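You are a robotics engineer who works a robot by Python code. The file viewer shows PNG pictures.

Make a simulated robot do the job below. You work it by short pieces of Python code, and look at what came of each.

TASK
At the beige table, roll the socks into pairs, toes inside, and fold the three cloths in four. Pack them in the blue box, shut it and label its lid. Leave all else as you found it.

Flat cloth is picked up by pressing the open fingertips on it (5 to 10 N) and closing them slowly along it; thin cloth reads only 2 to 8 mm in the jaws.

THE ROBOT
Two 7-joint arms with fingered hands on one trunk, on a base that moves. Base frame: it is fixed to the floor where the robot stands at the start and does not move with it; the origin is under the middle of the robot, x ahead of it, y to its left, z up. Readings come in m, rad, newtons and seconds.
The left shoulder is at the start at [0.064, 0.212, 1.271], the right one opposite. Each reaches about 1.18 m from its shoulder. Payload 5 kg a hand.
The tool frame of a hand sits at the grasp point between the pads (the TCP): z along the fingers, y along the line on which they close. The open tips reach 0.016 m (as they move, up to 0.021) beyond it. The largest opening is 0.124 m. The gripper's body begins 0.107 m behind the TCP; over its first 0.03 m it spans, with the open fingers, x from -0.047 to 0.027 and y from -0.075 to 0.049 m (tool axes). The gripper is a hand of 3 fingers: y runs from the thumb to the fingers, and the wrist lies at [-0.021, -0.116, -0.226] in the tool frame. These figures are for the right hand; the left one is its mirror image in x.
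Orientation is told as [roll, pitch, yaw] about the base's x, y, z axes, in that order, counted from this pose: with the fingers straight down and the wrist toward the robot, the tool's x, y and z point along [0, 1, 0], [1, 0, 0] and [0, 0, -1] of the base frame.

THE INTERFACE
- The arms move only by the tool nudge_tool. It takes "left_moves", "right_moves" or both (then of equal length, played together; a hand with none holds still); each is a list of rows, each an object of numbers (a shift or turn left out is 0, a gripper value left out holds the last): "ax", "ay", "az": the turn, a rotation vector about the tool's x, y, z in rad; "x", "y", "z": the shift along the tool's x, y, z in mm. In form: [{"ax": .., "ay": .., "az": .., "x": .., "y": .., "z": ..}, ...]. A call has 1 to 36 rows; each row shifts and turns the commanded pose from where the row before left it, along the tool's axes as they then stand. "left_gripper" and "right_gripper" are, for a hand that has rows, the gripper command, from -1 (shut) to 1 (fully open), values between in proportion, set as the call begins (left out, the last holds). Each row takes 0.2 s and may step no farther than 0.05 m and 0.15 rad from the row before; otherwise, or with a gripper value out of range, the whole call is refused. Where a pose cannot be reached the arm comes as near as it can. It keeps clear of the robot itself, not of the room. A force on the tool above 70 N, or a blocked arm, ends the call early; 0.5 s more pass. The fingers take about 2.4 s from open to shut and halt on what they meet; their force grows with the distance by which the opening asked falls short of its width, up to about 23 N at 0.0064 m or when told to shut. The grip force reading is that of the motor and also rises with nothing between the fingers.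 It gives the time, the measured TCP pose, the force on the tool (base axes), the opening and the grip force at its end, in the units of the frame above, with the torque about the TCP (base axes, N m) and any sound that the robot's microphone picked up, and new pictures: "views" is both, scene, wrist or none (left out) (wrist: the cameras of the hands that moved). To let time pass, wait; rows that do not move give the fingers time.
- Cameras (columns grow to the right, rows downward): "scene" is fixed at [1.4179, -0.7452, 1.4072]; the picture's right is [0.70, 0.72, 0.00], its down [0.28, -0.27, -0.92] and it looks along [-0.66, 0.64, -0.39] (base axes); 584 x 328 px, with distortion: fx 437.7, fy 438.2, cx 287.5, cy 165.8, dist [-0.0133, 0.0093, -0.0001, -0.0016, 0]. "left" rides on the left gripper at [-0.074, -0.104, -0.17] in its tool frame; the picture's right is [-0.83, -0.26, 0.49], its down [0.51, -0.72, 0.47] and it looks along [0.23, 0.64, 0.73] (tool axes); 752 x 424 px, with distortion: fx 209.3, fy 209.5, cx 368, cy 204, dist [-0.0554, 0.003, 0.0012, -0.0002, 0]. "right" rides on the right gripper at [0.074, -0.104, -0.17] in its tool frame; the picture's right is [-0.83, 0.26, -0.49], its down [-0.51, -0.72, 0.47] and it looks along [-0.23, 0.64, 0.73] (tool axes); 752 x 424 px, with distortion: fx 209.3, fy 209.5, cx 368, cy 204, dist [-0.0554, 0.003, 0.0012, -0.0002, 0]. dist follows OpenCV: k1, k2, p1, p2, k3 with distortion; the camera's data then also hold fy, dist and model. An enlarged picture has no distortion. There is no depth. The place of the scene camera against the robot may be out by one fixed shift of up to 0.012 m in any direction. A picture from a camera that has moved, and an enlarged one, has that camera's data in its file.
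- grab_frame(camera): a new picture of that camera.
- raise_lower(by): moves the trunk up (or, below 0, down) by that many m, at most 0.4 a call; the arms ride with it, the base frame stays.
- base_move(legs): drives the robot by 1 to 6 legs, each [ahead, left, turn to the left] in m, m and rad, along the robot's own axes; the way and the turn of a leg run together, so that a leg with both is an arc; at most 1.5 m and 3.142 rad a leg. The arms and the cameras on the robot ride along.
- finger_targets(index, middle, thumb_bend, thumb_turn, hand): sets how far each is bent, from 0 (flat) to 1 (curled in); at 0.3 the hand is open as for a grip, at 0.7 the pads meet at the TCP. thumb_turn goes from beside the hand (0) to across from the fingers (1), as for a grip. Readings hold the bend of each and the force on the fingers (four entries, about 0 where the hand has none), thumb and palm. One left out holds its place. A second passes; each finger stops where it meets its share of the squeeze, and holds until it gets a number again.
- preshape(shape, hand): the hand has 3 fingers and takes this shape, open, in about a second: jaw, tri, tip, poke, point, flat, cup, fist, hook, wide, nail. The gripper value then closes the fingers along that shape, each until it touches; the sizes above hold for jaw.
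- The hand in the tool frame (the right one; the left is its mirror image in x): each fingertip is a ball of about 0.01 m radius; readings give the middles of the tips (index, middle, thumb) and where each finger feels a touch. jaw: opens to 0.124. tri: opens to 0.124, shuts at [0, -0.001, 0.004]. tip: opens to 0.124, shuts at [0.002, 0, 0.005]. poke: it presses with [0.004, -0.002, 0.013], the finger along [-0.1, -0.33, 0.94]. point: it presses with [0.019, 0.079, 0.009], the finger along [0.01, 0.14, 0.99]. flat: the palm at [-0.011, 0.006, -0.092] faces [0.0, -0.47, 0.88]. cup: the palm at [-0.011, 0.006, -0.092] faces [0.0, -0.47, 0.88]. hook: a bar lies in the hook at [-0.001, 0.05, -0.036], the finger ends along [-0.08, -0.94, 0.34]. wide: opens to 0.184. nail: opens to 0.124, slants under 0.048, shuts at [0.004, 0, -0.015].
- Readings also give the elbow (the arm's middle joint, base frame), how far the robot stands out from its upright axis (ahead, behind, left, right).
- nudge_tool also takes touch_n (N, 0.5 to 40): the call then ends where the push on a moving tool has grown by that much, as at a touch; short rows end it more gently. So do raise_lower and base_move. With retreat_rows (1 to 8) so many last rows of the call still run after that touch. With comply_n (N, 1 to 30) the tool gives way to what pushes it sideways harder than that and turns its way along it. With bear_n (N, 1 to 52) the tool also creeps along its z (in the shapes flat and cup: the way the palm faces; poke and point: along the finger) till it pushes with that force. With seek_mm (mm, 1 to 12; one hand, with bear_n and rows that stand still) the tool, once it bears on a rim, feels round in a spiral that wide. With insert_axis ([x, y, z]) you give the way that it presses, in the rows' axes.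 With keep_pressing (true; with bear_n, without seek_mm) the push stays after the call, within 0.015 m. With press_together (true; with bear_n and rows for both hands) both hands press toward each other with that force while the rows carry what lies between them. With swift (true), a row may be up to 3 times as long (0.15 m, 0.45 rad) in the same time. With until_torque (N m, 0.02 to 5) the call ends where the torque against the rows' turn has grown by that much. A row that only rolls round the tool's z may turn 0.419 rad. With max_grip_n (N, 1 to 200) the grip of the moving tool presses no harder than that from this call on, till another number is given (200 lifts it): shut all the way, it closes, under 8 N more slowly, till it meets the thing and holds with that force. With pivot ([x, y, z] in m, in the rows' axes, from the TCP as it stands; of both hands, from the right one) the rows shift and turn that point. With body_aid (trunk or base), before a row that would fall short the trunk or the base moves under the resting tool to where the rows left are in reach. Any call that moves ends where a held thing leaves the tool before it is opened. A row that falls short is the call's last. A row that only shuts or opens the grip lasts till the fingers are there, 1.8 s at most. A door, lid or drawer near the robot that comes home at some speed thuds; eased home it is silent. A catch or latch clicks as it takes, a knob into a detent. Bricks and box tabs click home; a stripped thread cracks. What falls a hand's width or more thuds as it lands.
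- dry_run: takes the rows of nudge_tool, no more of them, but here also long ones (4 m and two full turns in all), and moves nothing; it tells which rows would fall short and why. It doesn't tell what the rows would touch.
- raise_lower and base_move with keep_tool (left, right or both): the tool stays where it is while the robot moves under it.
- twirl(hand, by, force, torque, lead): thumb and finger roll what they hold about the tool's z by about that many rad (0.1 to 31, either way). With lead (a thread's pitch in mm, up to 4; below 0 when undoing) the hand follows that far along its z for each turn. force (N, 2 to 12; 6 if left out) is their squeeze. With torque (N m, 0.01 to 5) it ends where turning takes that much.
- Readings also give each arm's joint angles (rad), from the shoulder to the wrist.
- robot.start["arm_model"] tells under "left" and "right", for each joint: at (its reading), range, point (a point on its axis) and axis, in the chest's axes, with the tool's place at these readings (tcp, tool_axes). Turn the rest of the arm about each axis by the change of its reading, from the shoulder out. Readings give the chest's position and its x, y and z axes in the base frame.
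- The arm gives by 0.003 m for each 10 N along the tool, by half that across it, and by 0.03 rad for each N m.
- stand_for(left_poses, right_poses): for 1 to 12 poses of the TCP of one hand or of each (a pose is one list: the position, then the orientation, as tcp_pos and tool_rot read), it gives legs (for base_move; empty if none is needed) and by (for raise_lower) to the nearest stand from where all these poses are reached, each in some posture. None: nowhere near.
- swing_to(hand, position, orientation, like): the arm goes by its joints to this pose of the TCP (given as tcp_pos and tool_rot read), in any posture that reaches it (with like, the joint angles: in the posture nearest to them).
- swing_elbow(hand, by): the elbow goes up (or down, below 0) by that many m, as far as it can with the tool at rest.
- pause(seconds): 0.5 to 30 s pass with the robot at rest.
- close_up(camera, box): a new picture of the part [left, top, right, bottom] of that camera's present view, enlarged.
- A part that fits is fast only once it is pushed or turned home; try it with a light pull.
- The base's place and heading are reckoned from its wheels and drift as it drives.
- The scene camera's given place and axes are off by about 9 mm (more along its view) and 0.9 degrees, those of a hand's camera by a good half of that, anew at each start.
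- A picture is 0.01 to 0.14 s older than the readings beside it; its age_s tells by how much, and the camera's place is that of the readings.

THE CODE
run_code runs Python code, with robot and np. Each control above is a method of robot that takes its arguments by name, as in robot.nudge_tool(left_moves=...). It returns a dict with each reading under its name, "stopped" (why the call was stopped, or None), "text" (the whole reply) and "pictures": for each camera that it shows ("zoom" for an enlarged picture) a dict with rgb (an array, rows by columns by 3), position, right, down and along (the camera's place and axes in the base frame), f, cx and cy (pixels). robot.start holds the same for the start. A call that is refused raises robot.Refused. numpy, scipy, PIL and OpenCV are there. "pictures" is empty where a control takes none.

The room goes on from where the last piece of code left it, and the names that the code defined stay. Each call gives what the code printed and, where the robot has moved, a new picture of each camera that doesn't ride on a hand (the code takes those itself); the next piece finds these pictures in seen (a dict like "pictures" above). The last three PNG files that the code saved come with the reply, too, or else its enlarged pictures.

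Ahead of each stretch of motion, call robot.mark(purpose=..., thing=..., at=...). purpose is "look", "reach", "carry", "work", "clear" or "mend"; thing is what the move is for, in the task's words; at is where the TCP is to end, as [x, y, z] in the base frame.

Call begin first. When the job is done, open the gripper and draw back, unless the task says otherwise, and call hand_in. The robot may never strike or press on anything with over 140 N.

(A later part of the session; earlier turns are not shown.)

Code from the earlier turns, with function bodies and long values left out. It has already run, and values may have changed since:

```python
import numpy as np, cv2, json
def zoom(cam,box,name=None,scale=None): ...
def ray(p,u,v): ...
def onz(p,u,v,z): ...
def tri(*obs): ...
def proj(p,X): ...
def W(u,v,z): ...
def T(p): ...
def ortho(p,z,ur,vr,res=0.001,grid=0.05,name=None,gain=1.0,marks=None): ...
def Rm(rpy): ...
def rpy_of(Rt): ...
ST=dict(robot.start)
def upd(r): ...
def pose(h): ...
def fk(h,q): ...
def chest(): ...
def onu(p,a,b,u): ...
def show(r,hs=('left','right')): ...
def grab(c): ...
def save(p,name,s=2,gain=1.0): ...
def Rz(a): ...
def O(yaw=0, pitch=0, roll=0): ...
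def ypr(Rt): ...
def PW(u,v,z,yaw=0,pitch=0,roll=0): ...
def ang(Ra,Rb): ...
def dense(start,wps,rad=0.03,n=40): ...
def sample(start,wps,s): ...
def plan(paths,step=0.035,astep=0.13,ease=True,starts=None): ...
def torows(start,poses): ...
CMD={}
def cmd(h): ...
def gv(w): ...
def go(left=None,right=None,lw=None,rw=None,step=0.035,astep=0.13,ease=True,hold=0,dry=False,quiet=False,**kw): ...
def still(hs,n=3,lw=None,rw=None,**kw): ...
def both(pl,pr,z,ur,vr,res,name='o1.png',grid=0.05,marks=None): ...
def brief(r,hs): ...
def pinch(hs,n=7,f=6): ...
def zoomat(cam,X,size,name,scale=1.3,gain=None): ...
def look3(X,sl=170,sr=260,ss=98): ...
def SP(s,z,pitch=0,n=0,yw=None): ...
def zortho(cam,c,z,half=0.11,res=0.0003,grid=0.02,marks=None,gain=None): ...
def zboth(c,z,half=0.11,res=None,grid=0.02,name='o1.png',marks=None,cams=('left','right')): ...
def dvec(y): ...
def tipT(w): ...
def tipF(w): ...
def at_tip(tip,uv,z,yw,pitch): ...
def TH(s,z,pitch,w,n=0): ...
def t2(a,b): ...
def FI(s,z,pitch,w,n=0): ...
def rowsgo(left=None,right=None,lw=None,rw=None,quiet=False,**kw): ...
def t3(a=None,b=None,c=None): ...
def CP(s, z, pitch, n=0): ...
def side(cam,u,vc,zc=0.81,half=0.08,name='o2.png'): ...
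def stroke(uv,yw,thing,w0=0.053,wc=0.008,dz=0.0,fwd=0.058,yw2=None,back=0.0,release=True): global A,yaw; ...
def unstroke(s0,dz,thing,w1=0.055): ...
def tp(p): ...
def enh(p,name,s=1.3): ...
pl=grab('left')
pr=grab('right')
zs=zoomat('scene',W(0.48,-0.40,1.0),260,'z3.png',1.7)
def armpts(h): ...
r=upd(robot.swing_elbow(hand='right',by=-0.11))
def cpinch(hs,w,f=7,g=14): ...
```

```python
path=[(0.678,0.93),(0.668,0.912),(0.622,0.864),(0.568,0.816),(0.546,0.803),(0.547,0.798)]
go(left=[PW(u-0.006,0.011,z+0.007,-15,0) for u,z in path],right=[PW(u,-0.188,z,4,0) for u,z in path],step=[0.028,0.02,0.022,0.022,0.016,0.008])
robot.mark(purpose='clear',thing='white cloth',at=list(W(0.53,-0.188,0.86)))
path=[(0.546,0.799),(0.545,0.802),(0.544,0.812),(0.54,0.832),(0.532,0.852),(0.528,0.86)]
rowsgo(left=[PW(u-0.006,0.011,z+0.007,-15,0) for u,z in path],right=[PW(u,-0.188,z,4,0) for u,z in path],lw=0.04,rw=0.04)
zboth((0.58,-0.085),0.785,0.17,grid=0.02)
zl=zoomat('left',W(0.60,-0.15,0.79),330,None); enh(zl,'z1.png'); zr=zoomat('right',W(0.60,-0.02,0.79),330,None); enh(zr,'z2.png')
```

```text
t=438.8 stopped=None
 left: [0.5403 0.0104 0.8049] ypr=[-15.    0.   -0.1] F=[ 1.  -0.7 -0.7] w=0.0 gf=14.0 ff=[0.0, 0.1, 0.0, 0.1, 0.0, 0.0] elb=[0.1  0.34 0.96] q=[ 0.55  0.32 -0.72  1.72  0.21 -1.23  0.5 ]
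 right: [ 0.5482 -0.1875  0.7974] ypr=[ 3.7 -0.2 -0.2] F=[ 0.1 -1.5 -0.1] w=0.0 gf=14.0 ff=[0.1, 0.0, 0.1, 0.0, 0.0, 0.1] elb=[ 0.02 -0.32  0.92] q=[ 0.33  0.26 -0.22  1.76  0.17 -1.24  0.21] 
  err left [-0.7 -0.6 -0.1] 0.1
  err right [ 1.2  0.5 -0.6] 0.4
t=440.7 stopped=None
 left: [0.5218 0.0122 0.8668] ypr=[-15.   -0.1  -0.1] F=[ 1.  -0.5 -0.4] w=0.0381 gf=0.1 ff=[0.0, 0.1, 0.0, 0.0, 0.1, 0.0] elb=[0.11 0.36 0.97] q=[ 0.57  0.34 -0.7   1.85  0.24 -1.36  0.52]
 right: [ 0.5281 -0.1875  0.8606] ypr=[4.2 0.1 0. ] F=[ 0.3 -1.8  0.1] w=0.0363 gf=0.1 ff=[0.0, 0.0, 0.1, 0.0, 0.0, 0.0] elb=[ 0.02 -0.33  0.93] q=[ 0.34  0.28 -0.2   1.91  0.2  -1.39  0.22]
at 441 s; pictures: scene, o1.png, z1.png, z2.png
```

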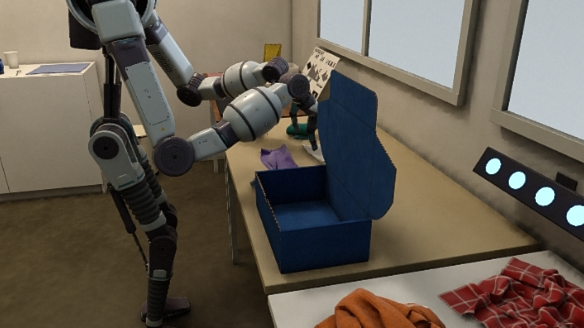

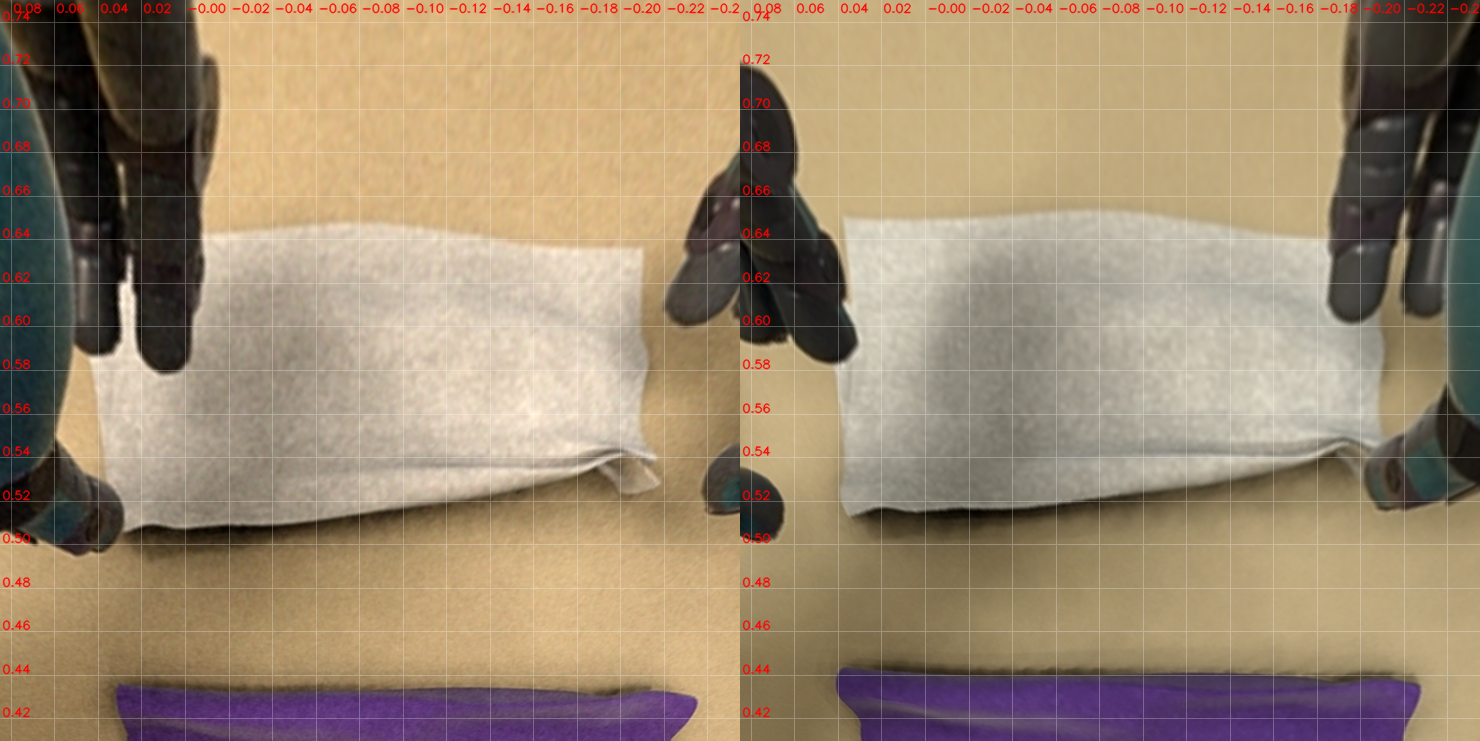

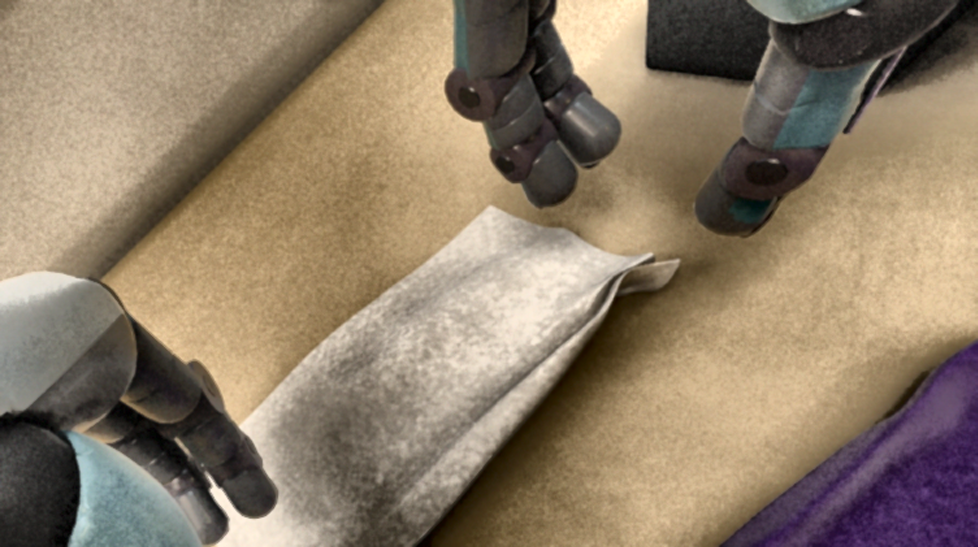

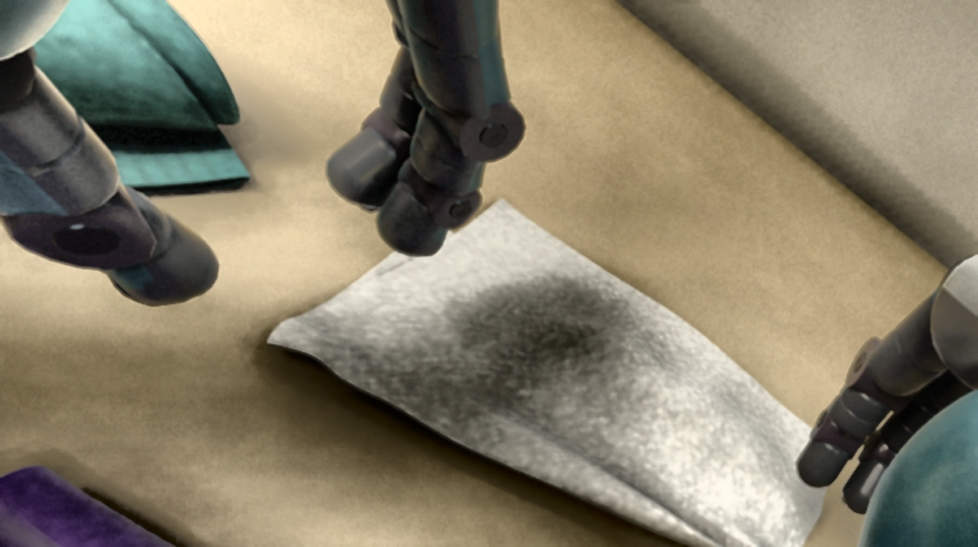

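```python
vm=-0.091
L=[PW(0.59,-0.01,0.87,-55,0),PW(0.619,vm+0.005,0.835,-88,0),PW(0.619,vm,0.815,-90,0),PW(0.619,vm,0.804,-90,0)]
R=[PW(0.525,-0.15,0.862,48,0,-6),PW(0.543,vm-0.005,0.829,88,-1,-12),PW(0.546,vm,0.809,90,-1,-12),PW(0.546,vm,0.798,90,-1,-12)]
r=go(left=L,right=R,step=[0.03,0.03,0.018,0.008],dry=True)
```

```text
15 rows: every row is in reach
left fingertips at the last pose, as now bent (base frame): [[0.415, 0.465, 0.799], [0.427, 0.486, 0.799], [0.367, 0.503, 0.8]]
right fingertips at the last pose, as now bent (base frame): [[0.326, 0.434, 0.792], [0.338, 0.454, 0.798], [0.383, 0.409, 0.794]]
at 441 s; pictures: scene
```

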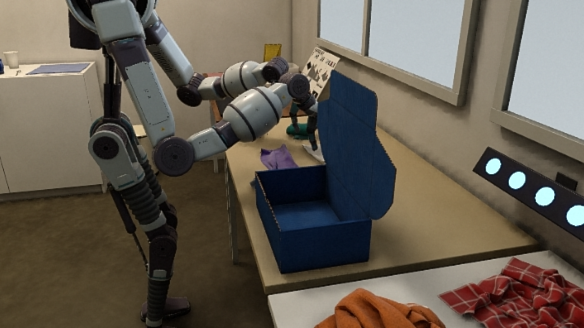

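```python
robot.mark(purpose='reach',thing='white cloth: middle line for the second fold',at=list(W(0.546,vm,0.797)))
L=[PW(0.60,-0.01,0.87,-55,0),PW(0.620,vm+0.005,0.835,-88,0),PW(0.619,vm,0.815,-90,0),PW(0.619,vm,0.804,-90,0)]
R=[PW(0.522,-0.15,0.862,48,0,-5),PW(0.541,vm-0.005,0.829,88,-1.5,-10),PW(0.544,vm,0.809,90,-1.5,-10),PW(0.544,vm,0.798,90,-1.5,-10)]
r=go(left=L,right=R,lw=0.05,rw=0.05,step=[0.03,0.03,0.018,0.008])
pl=grab('left'); pr=grab('right'); save(pl,'l.png',1.3,1.2); save(pr,'r.png',1.3)
```

```text
t=444.1 stopped=None
 left: [ 0.6199 -0.0917  0.8044] ypr=[-89.5   0.   -0.2] F=[ 0.4 -0.5 -0.7] w=0.0474 gf=0.0 ff=[0.0, 0.0, 0.1, 0.0, 0.0, 0.0] elb=[0.26 0.25 1.07] q=[ 0.98  0.13 -0.87  1.    1.23 -1.21 -1.08]
 right: [ 0.5444 -0.0911  0.7988] ypr=[ 89.8  -1.5 -10.3] F=[1.1 1.  0.5] w=0.0462 gf=0.1 ff=[0.0, 0.0, 0.0, 0.0, 0.0, 0.0] elb=[ 0.12 -0.39  0.99] q=[ 0.61  0.43 -0.54  1.51  1.13 -1.27 -1.21] 
  err left [ 0.9 -0.7  0.4] 0.5
  err right [ 0.4 -0.1  0.8] 0.4
at 444 s; pictures: scene, l.png, r.png
```

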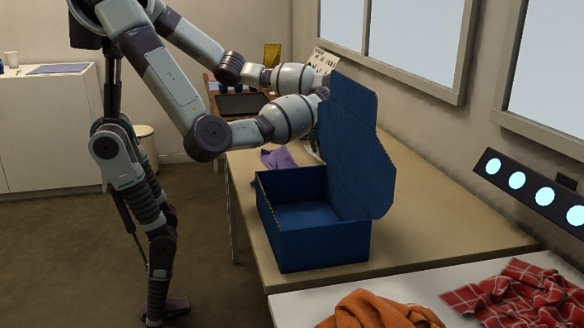

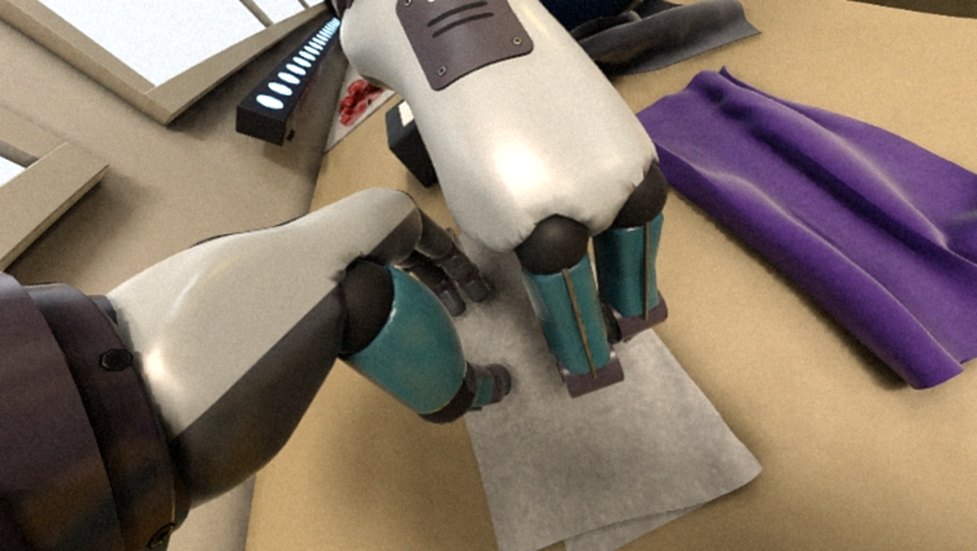

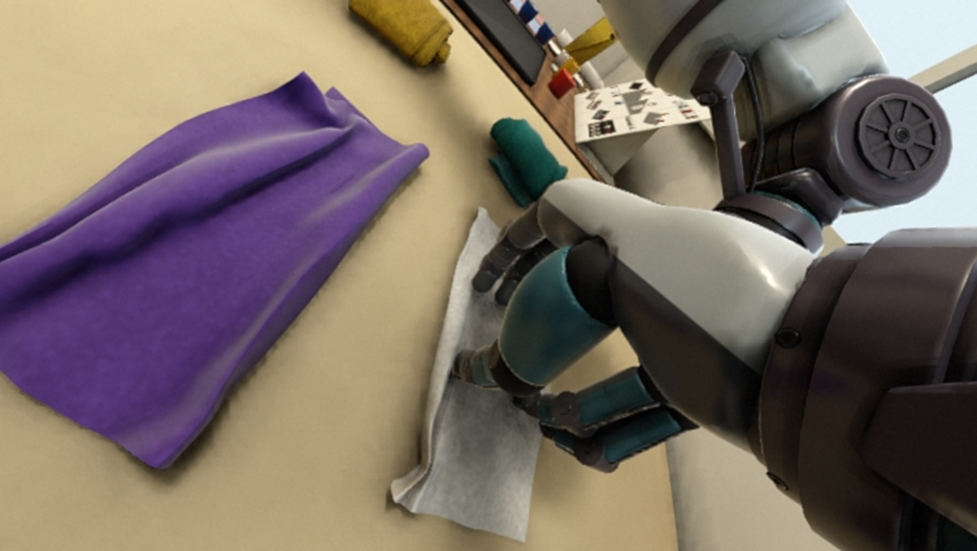

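```python
for px in [(565,541),(500,551),(762,468),(600,560)]:
    print(T(onz(pl,px[0]/1.3,px[1]/1.3,0.7855)))
zl=zoomat('left',W(0.59,0.03,0.785),200,None); enh(zl,'z1.png'); zr=zoomat('right',W(0.59,-0.19,0.78),200,None); enh(zr,'z2.png')
zboth((0.58,-0.085),0.783,0.15,grid=0.02)
```

```text
[0.6105 0.0432 0.7855]
[0.6494 0.0404 0.7855]
[0.5096 0.0405 0.7855]
[0.5964 0.0538 0.7855]
at 444 s; pictures: z1.png, z2.png, o1.png
```

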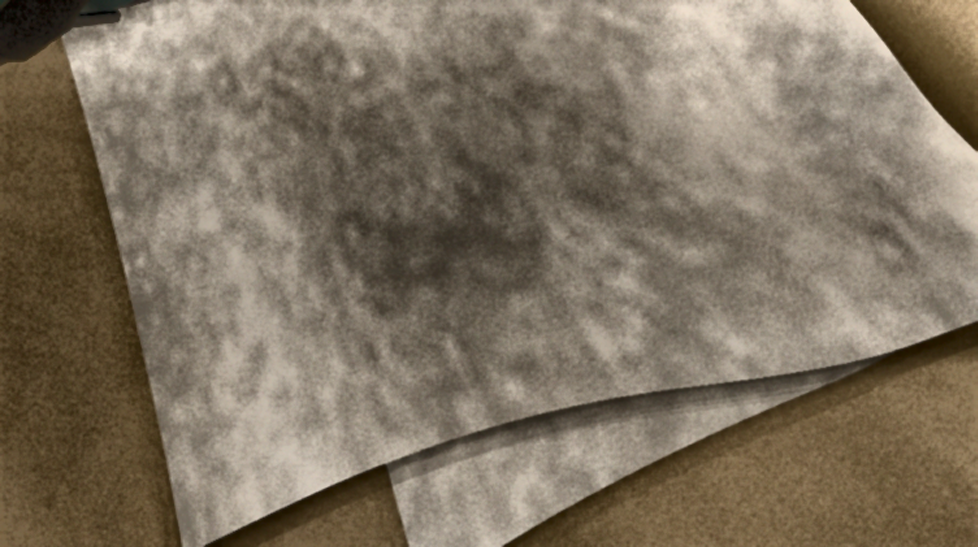

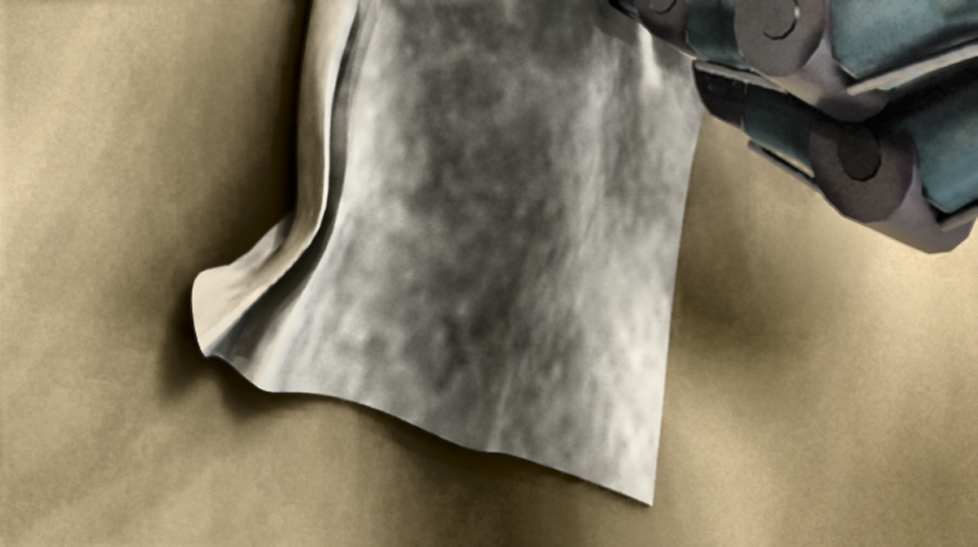

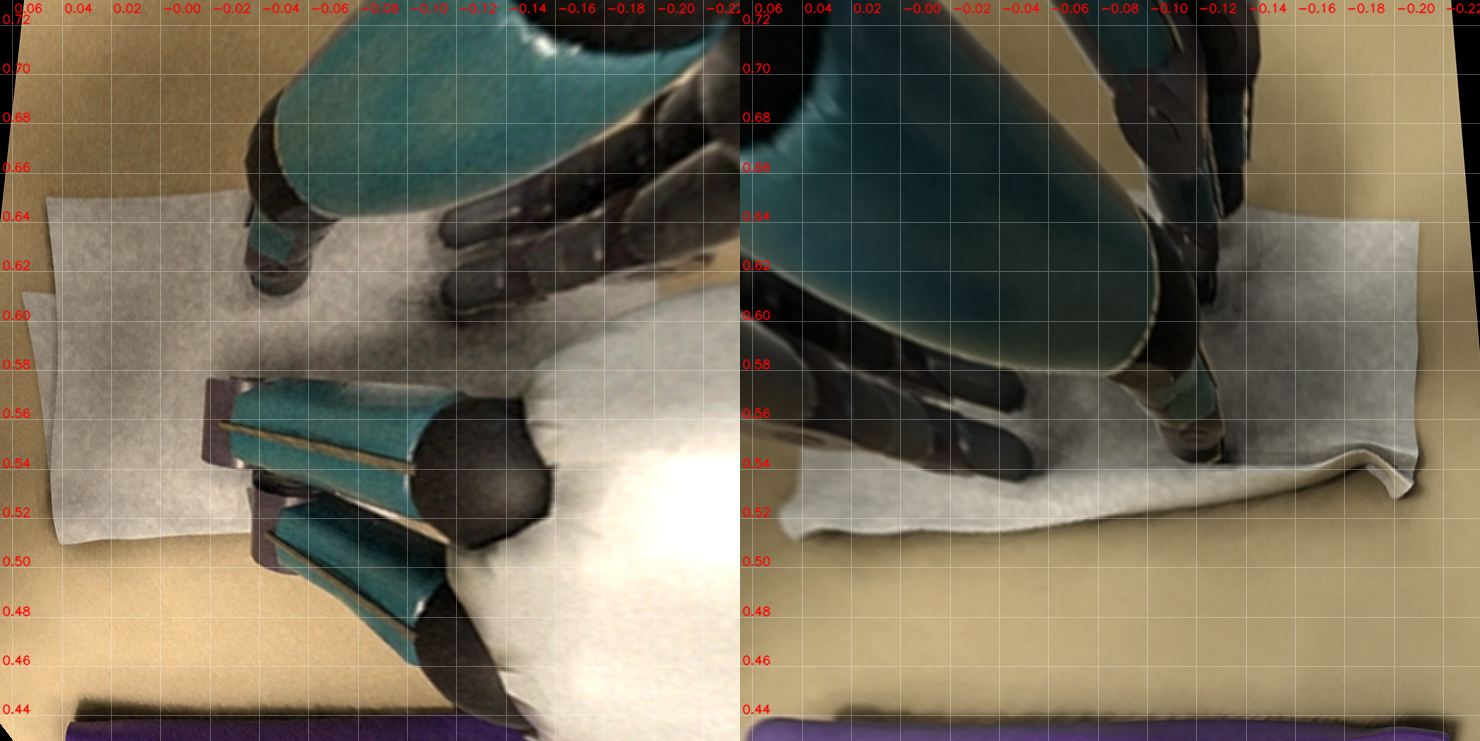

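```python
robot.mark(purpose='mend',thing='white cloth: even the two halves',at=list(W(0.603,-0.186,0.795)))
L=[PW(0.622,-0.075,0.835,-85,0),PW(0.618,-0.01,0.845,-45,0),PW(0.612,0.018,0.815,-15,0),PW(0.612,0.018,0.8025,-15,0)]
R=[PW(0.543,-0.105,0.829,85,-1,-8),PW(0.57,-0.165,0.84,40,0,-3),PW(0.603,-0.186,0.809,4,0.5),PW(0.603,-0.186,0.796,4,0.5)]
go(left=L,right=R,lw=0.043,rw=0.043,step=[0.02,0.03,0.025,0.008],quiet=True)
cpinch(['left','right'],0.043)
go(left=[PW(0.611,0.018,0.815,-15,0),PW(0.585,0.018,0.852,-15,0)],right=[PW(0.602,-0.186,0.809,4,0),PW(0.580,-0.186,0.846,4,0)],step=[0.008,0.02])
zboth((0.58,-0.085),0.783,0.17,grid=0.02)
zl=zoomat('left',W(0.58,-0.15,0.81),330,'z1.png',gain=1.1); zr=zoomat('right',W(0.58,-0.02,0.81),330,'z2.png',gain=1.1)
```

```text
t=448.6 stopped=None
 left: [0.612  0.0178 0.8005] ypr=[-15.3   0.    0.1] F=[ 1.8  0.1 10. ] w=0.0437 gf=0.1 ff=[1.9, 0.0, 0.0, 0.1, 0.0, 0.0] elb=[0.15 0.33 0.98] q=[ 0.67  0.28 -0.72  1.51  0.28 -1.14  0.44]
 right: [ 0.603  -0.186   0.7937] ypr=[4.2 0.3 0.4] F=[ 1.1 -2.1  9.7] w=0.0425 gf=0.0 ff=[0.0, 0.0, 0.0, 0.0, 0.1, 0.2] elb=[ 0.07 -0.32  0.94] q=[ 0.45  0.26 -0.26  1.6   0.21 -1.2   0.2 ] 
t=450.9 stopped=None
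 left: [0.6112 0.0177 0.8015] ypr=[-15.2  -0.1   0.1] F=[ 0.5 -0.5  8.7] w=0.0 gf=7.0 ff=[0.0, 0.0, 0.0, 0.0, 0.0, 0.0] elb=[0.15 0.33 0.98] q=[ 0.67  0.28 -0.72  1.52  0.28 -1.15  0.44]
 right: [ 0.6027 -0.1851  0.7942] ypr=[4.2 0.5 0.4] F=[ 0.5 -0.1  8.5] w=0.0 gf=7.0 ff=[0.0, 0.0, 0.0, 0.0, 1.3, 0.0] elb=[ 0.07 -0.32  0.94] q=[ 0.45  0.26 -0.26  1.6   0.21 -1.2   0.21] 
t=451.4 stopped=None
 left: [0.6116 0.0174 0.8013] ypr=[-15.3   0.    0.1] F=[ 1.1 -1.7  5. ] w=0.0 gf=14.3 ff=[0.0, 0.0, 0.0, 0.0, 0.0, 0.1] elb=[0.15 0.33 0.98] q=[ 0.67  0.28 -0.72  1.52  0.28 -1.15  0.44]
 right: [ 0.6026 -0.1849  0.7941] ypr=[4.2 0.6 0.3] F=[-0.8 -0.5  5.2] w=0.0 gf=13.9 ff=[0.0, 0.1, 0.0, 0.1, 0.3, 0.1] elb=[ 0.07 -0.32  0.94] q=[ 0.45  0.26 -0.26  1.6   0.21 -1.21  0.21] 
t=453.3 stopped=None
 left: [0.5856 0.0193 0.8495] ypr=[-14.7  -0.2   0.1] F=[ 1.1 -3.3 -0.8] w=0.0 gf=13.8 ff=[0.0, 0.0, 0.0, 0.0, 0.1, 0.1] elb=[0.14 0.34 0.98] q=[ 0.65  0.31 -0.7   1.67  0.27 -1.27  0.47]
 right: [ 0.5797 -0.1863  0.844 ] ypr=[ 3.7  0.1 -0.2] F=[ 0.2  0.8 -0.5] w=0.0 gf=13.6 ff=[0.0, 0.0, 0.0, 0.0, 0.1, 0.0] elb=[ 0.06 -0.33  0.94] q=[ 0.43  0.28 -0.24  1.75  0.2  -1.32  0.23] 
  err left [ 0.6  1.3 -2.5] 0.4
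  err right [-0.3 -0.3 -2. ] 0.4
at 453 s; pictures: scene, o1.png, z1.png, z2.png
```

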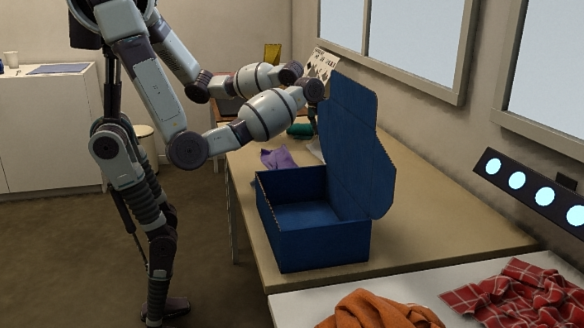

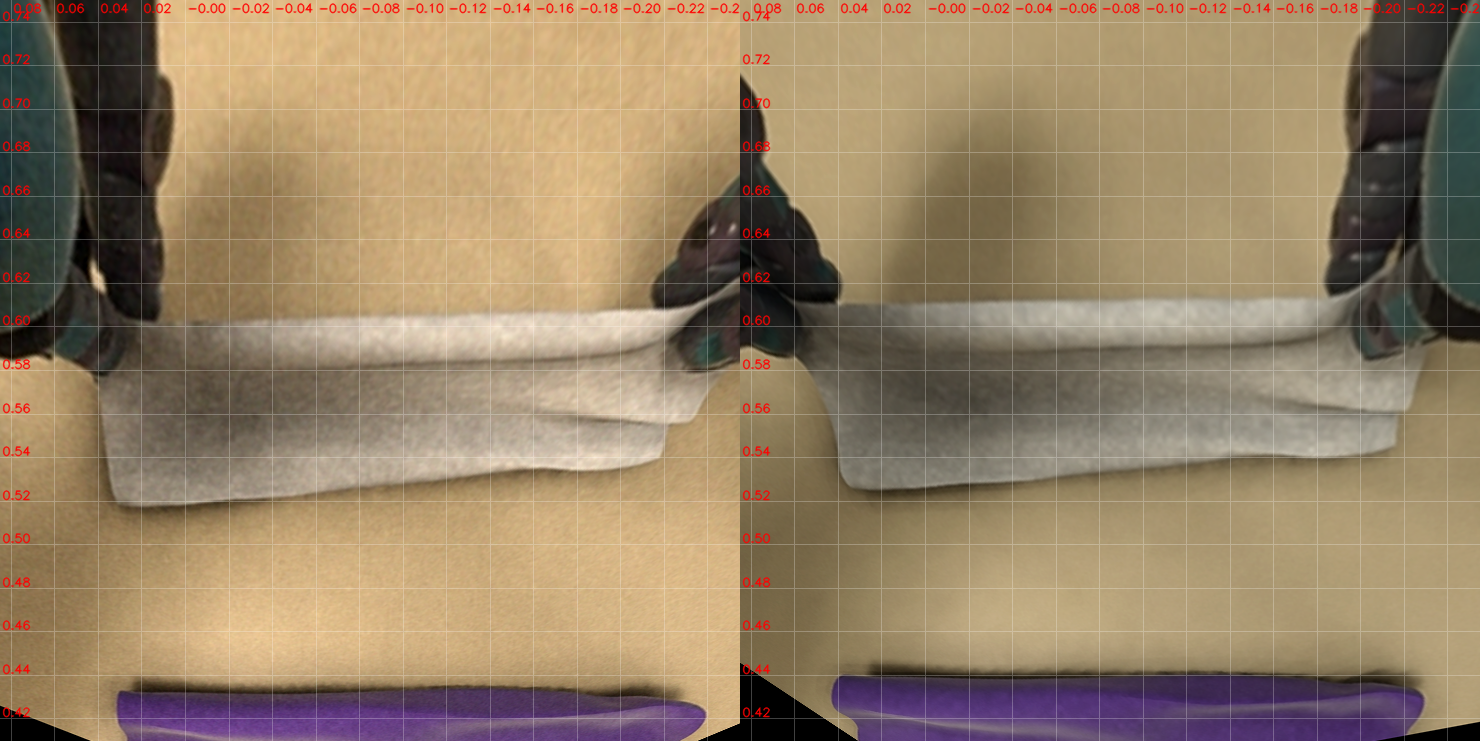

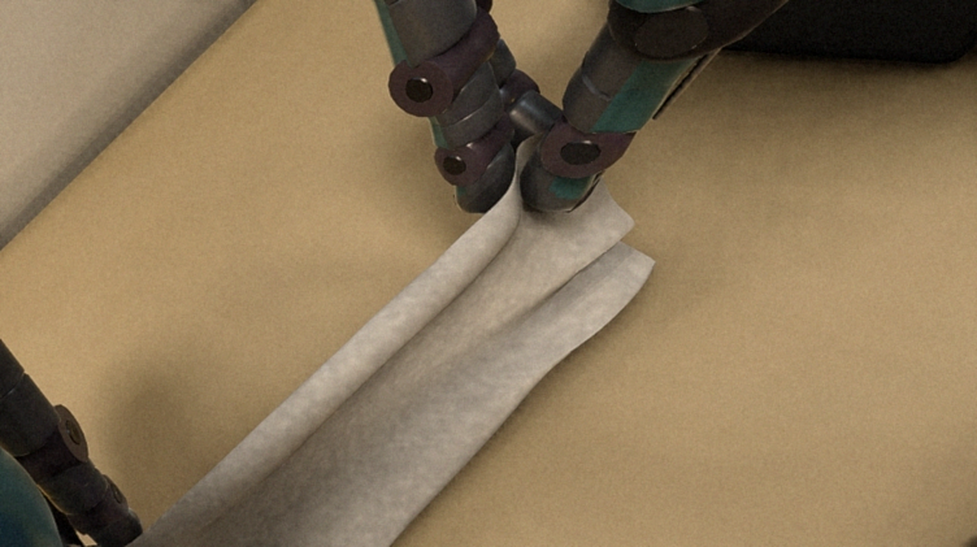

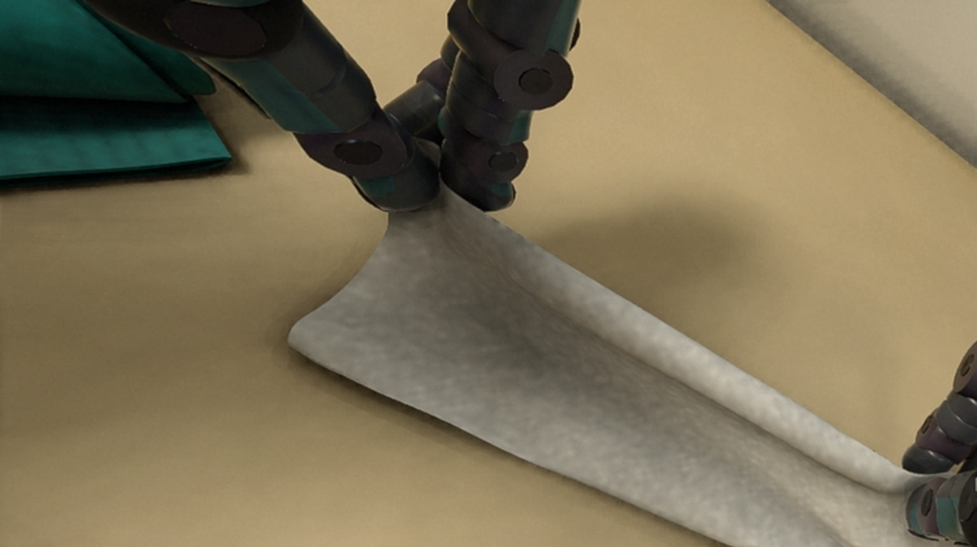

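```python
go(left=[PW(0.55,0.017,0.876,-15,0),PW(0.505,0.017,0.885,-15,0)],right=[PW(0.55,-0.185,0.870,4,0),PW(0.51,-0.185,0.878,4,0)],step=0.02)
zboth((0.56,-0.085),0.783,0.17,grid=0.02)
zl=zoomat('left',W(0.55,-0.15,0.82),330,'z1.png',gain=1.1); zs=zoomat('scene',W(0.50,-0.08,0.83),110,'z3.png',1.7)
```

```text
t=454.9 stopped=None
 left: [0.505  0.0169 0.8845] ypr=[-15.1   0.   -0.1] F=[ 1.1 -1.5 -0.6] w=0.0 gf=14.1 ff=[0.0, 0.0, 0.0, 0.0, 0.0, 0.0] elb=[0.1  0.37 0.97] q=[ 0.57  0.37 -0.7   1.92  0.25 -1.41  0.54]
 right: [ 0.5109 -0.1858  0.8781] ypr=[ 4.1 -0.1 -0.2] F=[ 0.2 -0.8  0. ] w=0.0 gf=14.4 ff=[0.1, 0.1, 0.1, 0.0, 0.0, 0.0] elb=[ 0.01 -0.35  0.93] q=[ 0.32  0.31 -0.22  1.98  0.21 -1.43  0.26] 
  err left [-0.  -0.1 -0.5] 0.1
  err right [ 0.9 -0.8  0.1] 0.2
at 459 s; pictures: scene, o1.png, z1.png, z3.png
```

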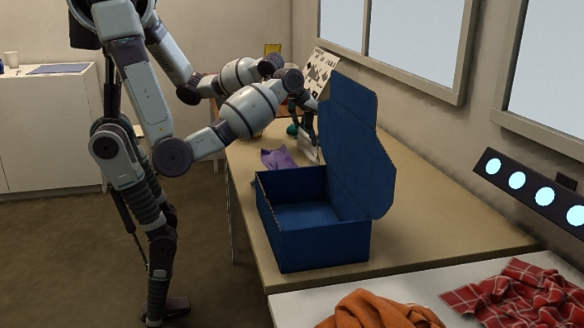

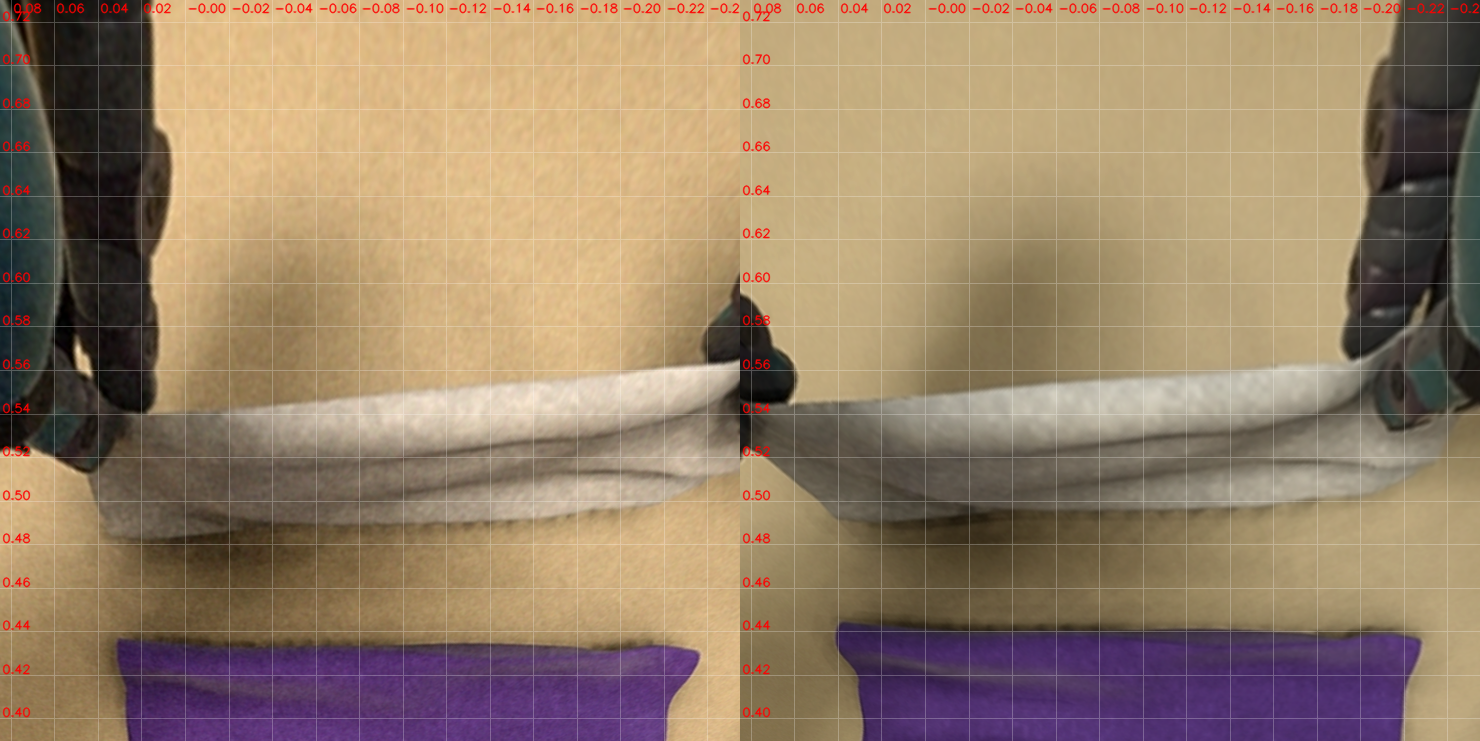

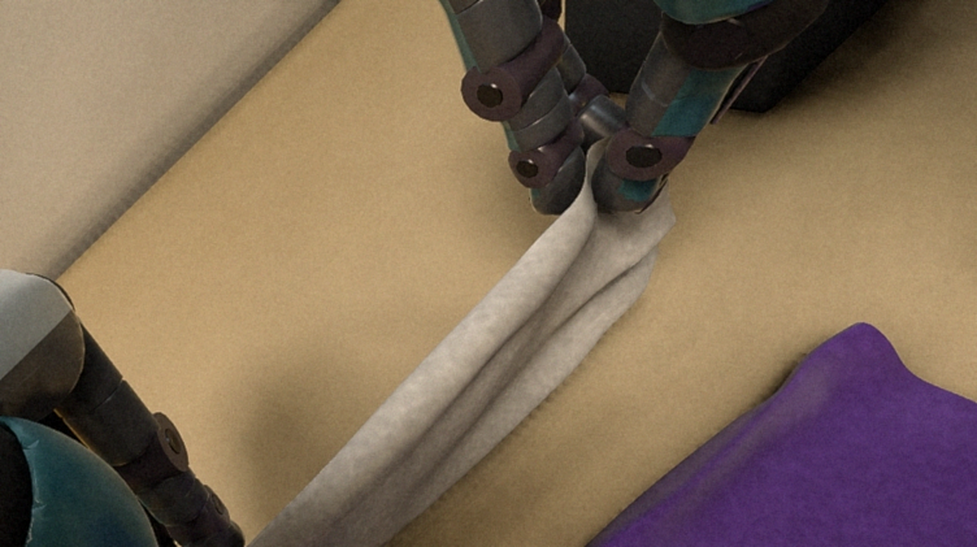

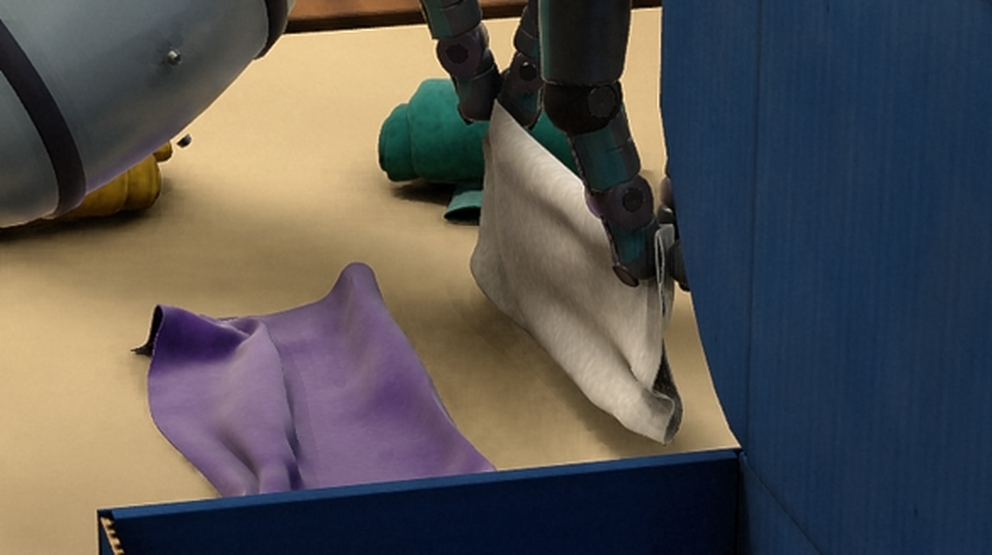

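```python
robot.mark(purpose='mend',thing='white cloth: lay it back flat',at=list(W(0.60,-0.14,0.795)))
path=[(0.515,0.04,0.882),(0.55,0.045,0.845),(0.588,0.045,0.808),(0.598,0.045,0.797)]
go(left=[PW(u,0.017+dv,z+0.007,-15,0) for u,dv,z in path],right=[PW(u,-0.185+dv,z,4,0) for u,dv,z in path],step=[0.02,0.02,0.018,0.008],quiet=True)
still(['left','right'],2,bear_n=4)
rows=[dict(y=5.3)]*4+[dict(y=2.0),dict(y=0.0)]
r=upd(robot.nudge_tool(left_moves=rows,right_moves=rows,left_gripper=gv(0.046),right_gripper=gv(0.046),bear_n=4,max_grip_n=200)); CMD.clear(); brief(r,['left','right'])
go(left=[PW(0.615,0.056,0.83,-15,0),PW(0.595,0.056,0.865,-15,0)],right=[PW(0.615,-0.139,0.823,4,0),PW(0.595,-0.139,0.858,4,0)],step=0.02,quiet=True)
zboth((0.59,-0.04),0.785,0.17,grid=0.02)
zl=zoomat('left',W(0.60,-0.11,0.79),330,None); enh(zl,'z1.png'); zr=zoomat('right',W(0.60,0.03,0.79),330,None); enh(zr,'z2.png')
```

```text
t=462.5 stopped=None
 left: [0.5974 0.062  0.8018] ypr=[-15.1   0.1  -0.2] F=[ 1.7 -1.2  3.8] w=0.0 gf=14.0 ff=[0.1, 0.0, 0.0, 0.0, 0.0, 0.0] elb=[0.13 0.36 0.98] q=[ 0.62  0.35 -0.67  1.59  0.32 -1.15  0.41]
 right: [ 0.5967 -0.1392  0.7963] ypr=[ 4.2 -0.2  0.3] F=[ 0.3 -0.4  3.4] w=0.0 gf=13.7 ff=[0.0, 0.1, 0.0, 0.0, 0.1, 0.1] elb=[ 0.07 -0.3   0.93] q=[ 0.45  0.21 -0.3   1.63  0.14 -1.22  0.26] 
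t=464.2 stopped=None
 left: [0.6204 0.056  0.8008] ypr=[-15.1   0.2  -0.2] F=[ 0.3 -0.4  3.6] w=0.0481 gf=0.1 ff=[0.6, 0.4, 0.1, 0.0, 0.0, 0.0] elb=[0.15 0.35 0.98] q=[ 0.66  0.32 -0.67  1.51  0.33 -1.13  0.39]
 right: [ 0.6199 -0.1377  0.7951] ypr=[ 4.2 -0.2  0.3] F=[-0.  -1.7  0.2] w=0.0462 gf=0.0 ff=[0.0, 0.0, 0.0, 0.0, 0.0, 0.1] elb=[ 0.09 -0.29  0.94] q=[ 0.49  0.2  -0.3   1.56  0.14 -1.2   0.25]
at 466 s; pictures: scene, o1.png, z1.png, z2.png
```

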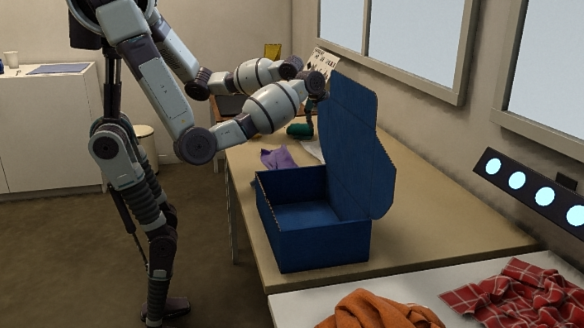

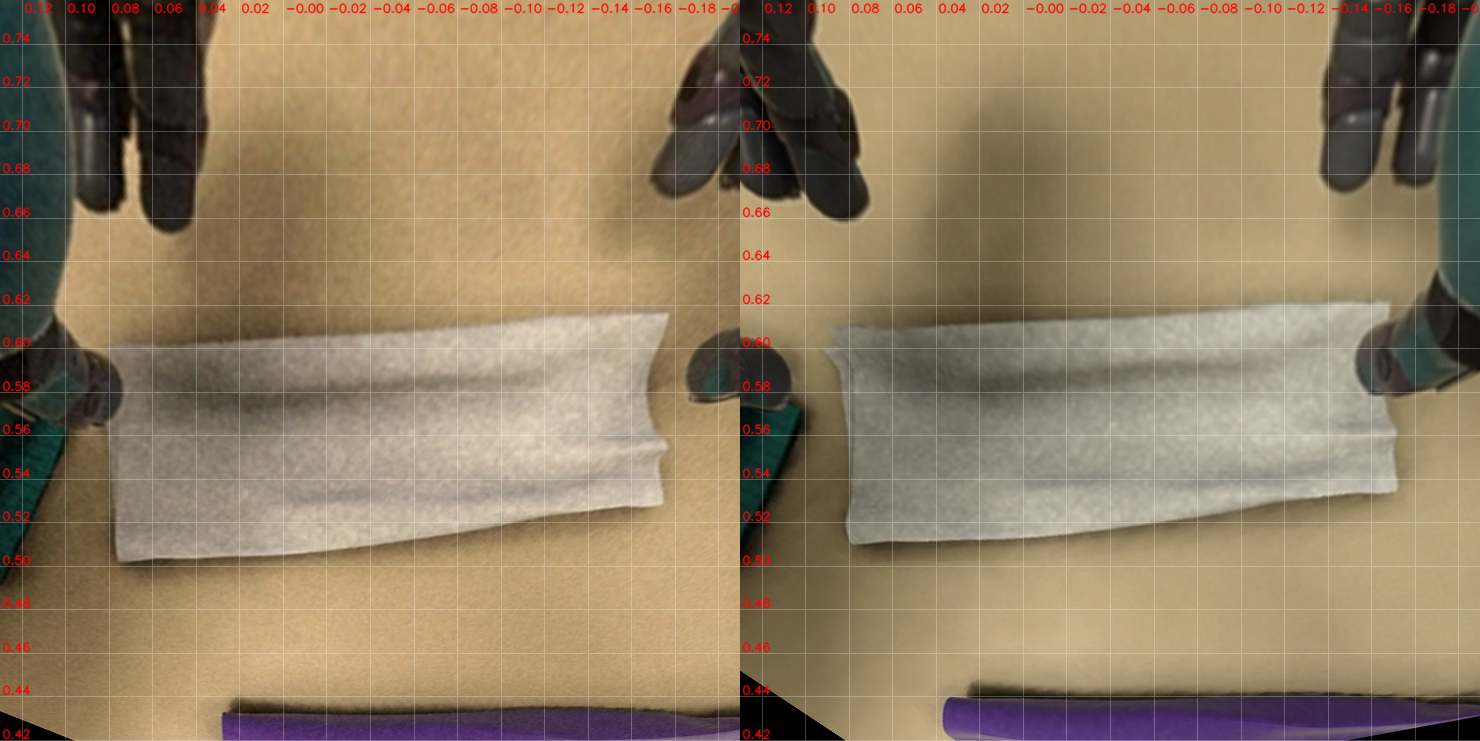

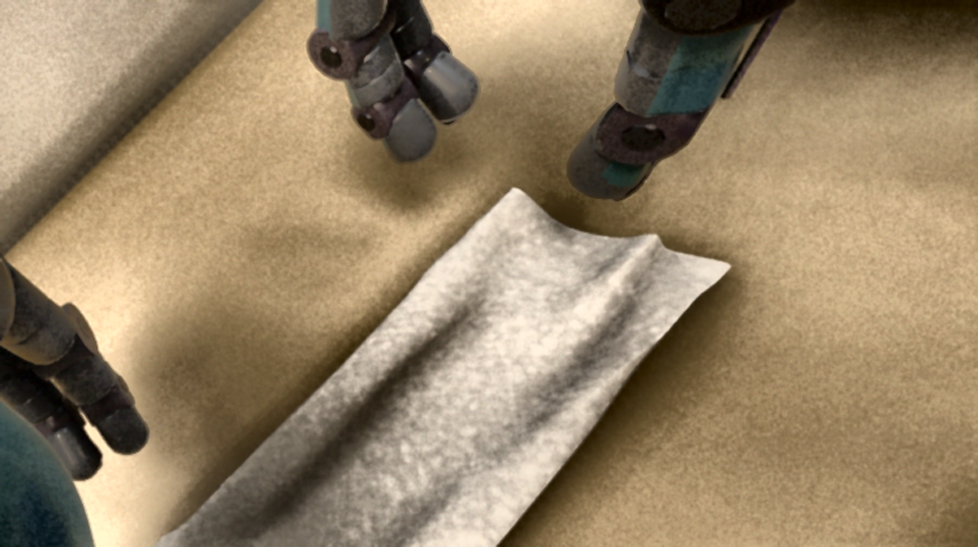

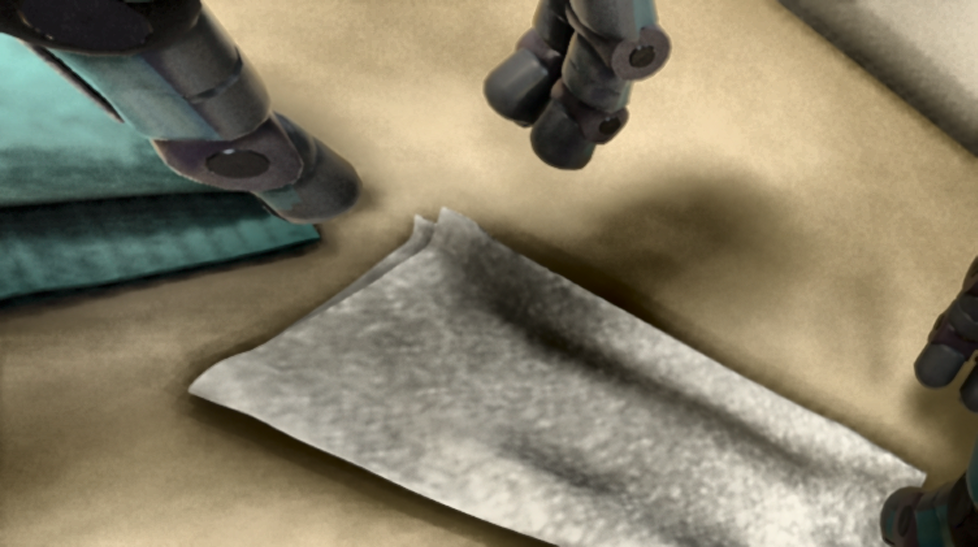

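```python
robot.mark(purpose='mend',thing='white cloth: hang it to take its corners',at=list(W(0.42,0.03,1.20)))
go(left=[PW(0.545,0.054,0.83,-15,0),PW(0.537,0.054,0.813,-15,0),PW(0.537,0.054,0.803,-15,0)],right=[PW(0.55,-0.15,0.88,3,0,10),PW(0.53,-0.16,0.89,2,0,16),PW(0.515,-0.165,0.895,2,0,22)],lw=0.04,step=[0.03,0.018,0.008],quiet=True)
cpinch(['left'],0.04)
L=[PW(0.537,0.054,0.82,-15,0),PW(0.53,0.04,1.02,-15,0),PW(0.44,0.04,1.20,-15,0)]
R=[PW(0.505,-0.165,0.898,2,0,25),PW(0.44,-0.15,0.91,0,0,48),PW(0.42,-0.11,0.915,0,0,68)]
go(left=L,right=R,dry=True)
go(left=L,right=R,step=[0.01,0.035,0.035])
print(armpts('right'))
zl,zr,zs=look3(W(0.44,0.04,1.02),420,520,200)
```

```text
t=468.4 stopped=None
 left: [0.5377 0.0533 0.8005] ypr=[-15.1  -0.5  -0.2] F=[ 2.3 -0.4  7.8] w=0.0403 gf=0.0 ff=[0.2, 0.0, 0.1, 0.0, 1.2, 0.1] elb=[0.08 0.37 0.96] q=[ 0.52  0.38 -0.67  1.74  0.25 -1.19  0.46] 
t=470.9 stopped=None
 left: [0.5369 0.0532 0.801 ] ypr=[-15.1  -0.1  -0.2] F=[-0.4 -0.1  8.3] w=0.0 gf=6.8 ff=[0.1, 0.0, 0.0, 0.0, 6.0, 0.0] elb=[0.08 0.37 0.96] q=[ 0.52  0.38 -0.67  1.74  0.26 -1.2   0.46] 
t=471.6 stopped=None
 left: [0.5373 0.0529 0.8008] ypr=[-15.1  -0.1  -0.2] F=[ 0.7 -2.   4.9] w=0.0 gf=13.6 ff=[0.1, 0.0, 0.0, 0.0, 2.7, 0.0] elb=[0.08 0.37 0.96] q=[ 0.52  0.38 -0.67  1.74  0.26 -1.2   0.46] 
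14 rows: every row is in reach
left fingertips at the last pose, as now bent (base frame): [[0.198, 0.399, 1.192], [0.18, 0.414, 1.193], [0.179, 0.392, 1.194]]
right fingertips at the last pose, as now bent (base frame): [[0.318, 0.339, 0.921], [0.326, 0.334, 0.898], [0.288, 0.279, 0.914]]
t=475.2 stopped=None
 left: [0.4405 0.0405 1.1984] ypr=[-14.7   0.2  -0.3] F=[ 1.3 -0.8 -0.7] w=0.0 gf=14.6 ff=[0.0, 0.0, 0.0, 0.0, 0.0, 0.1] elb=[0.26 0.41 1.12] q=[ 1.06  0.46 -0.68  2.26  0.72 -1.97  0.82]
 right: [ 0.421  -0.1098  0.9154] ypr=[ 0.1 -0.  68. ] F=[ 0.  -3.2 -1.6] w=0.0459 gf=0.0 ff=[0.0, 0.2, 0.0, 0.0, 0.0, 0.0] elb=[-0.13 -0.32  0.91] q=[ 0.01  0.24  0.09  1.94  1.29 -1.02  0.27] 
  err left [ 0.5  0.5 -1.6] 0.5
  err right [1.  0.2 0.4] 0.1
[[-0.1026 -0.1236  1.3724]
 [-0.1024 -0.2073  1.3724]
 [-0.122  -0.2411  1.2343]
 [-0.1321 -0.3228  0.9077]
 [ 0.0135 -0.3302  0.9077]
 [ 0.3051 -0.3269  0.9793]
 [ 0.3381 -0.2862  0.9628]]
at 478 s; pictures: scene, z1.png, z2.png, z3.png
```

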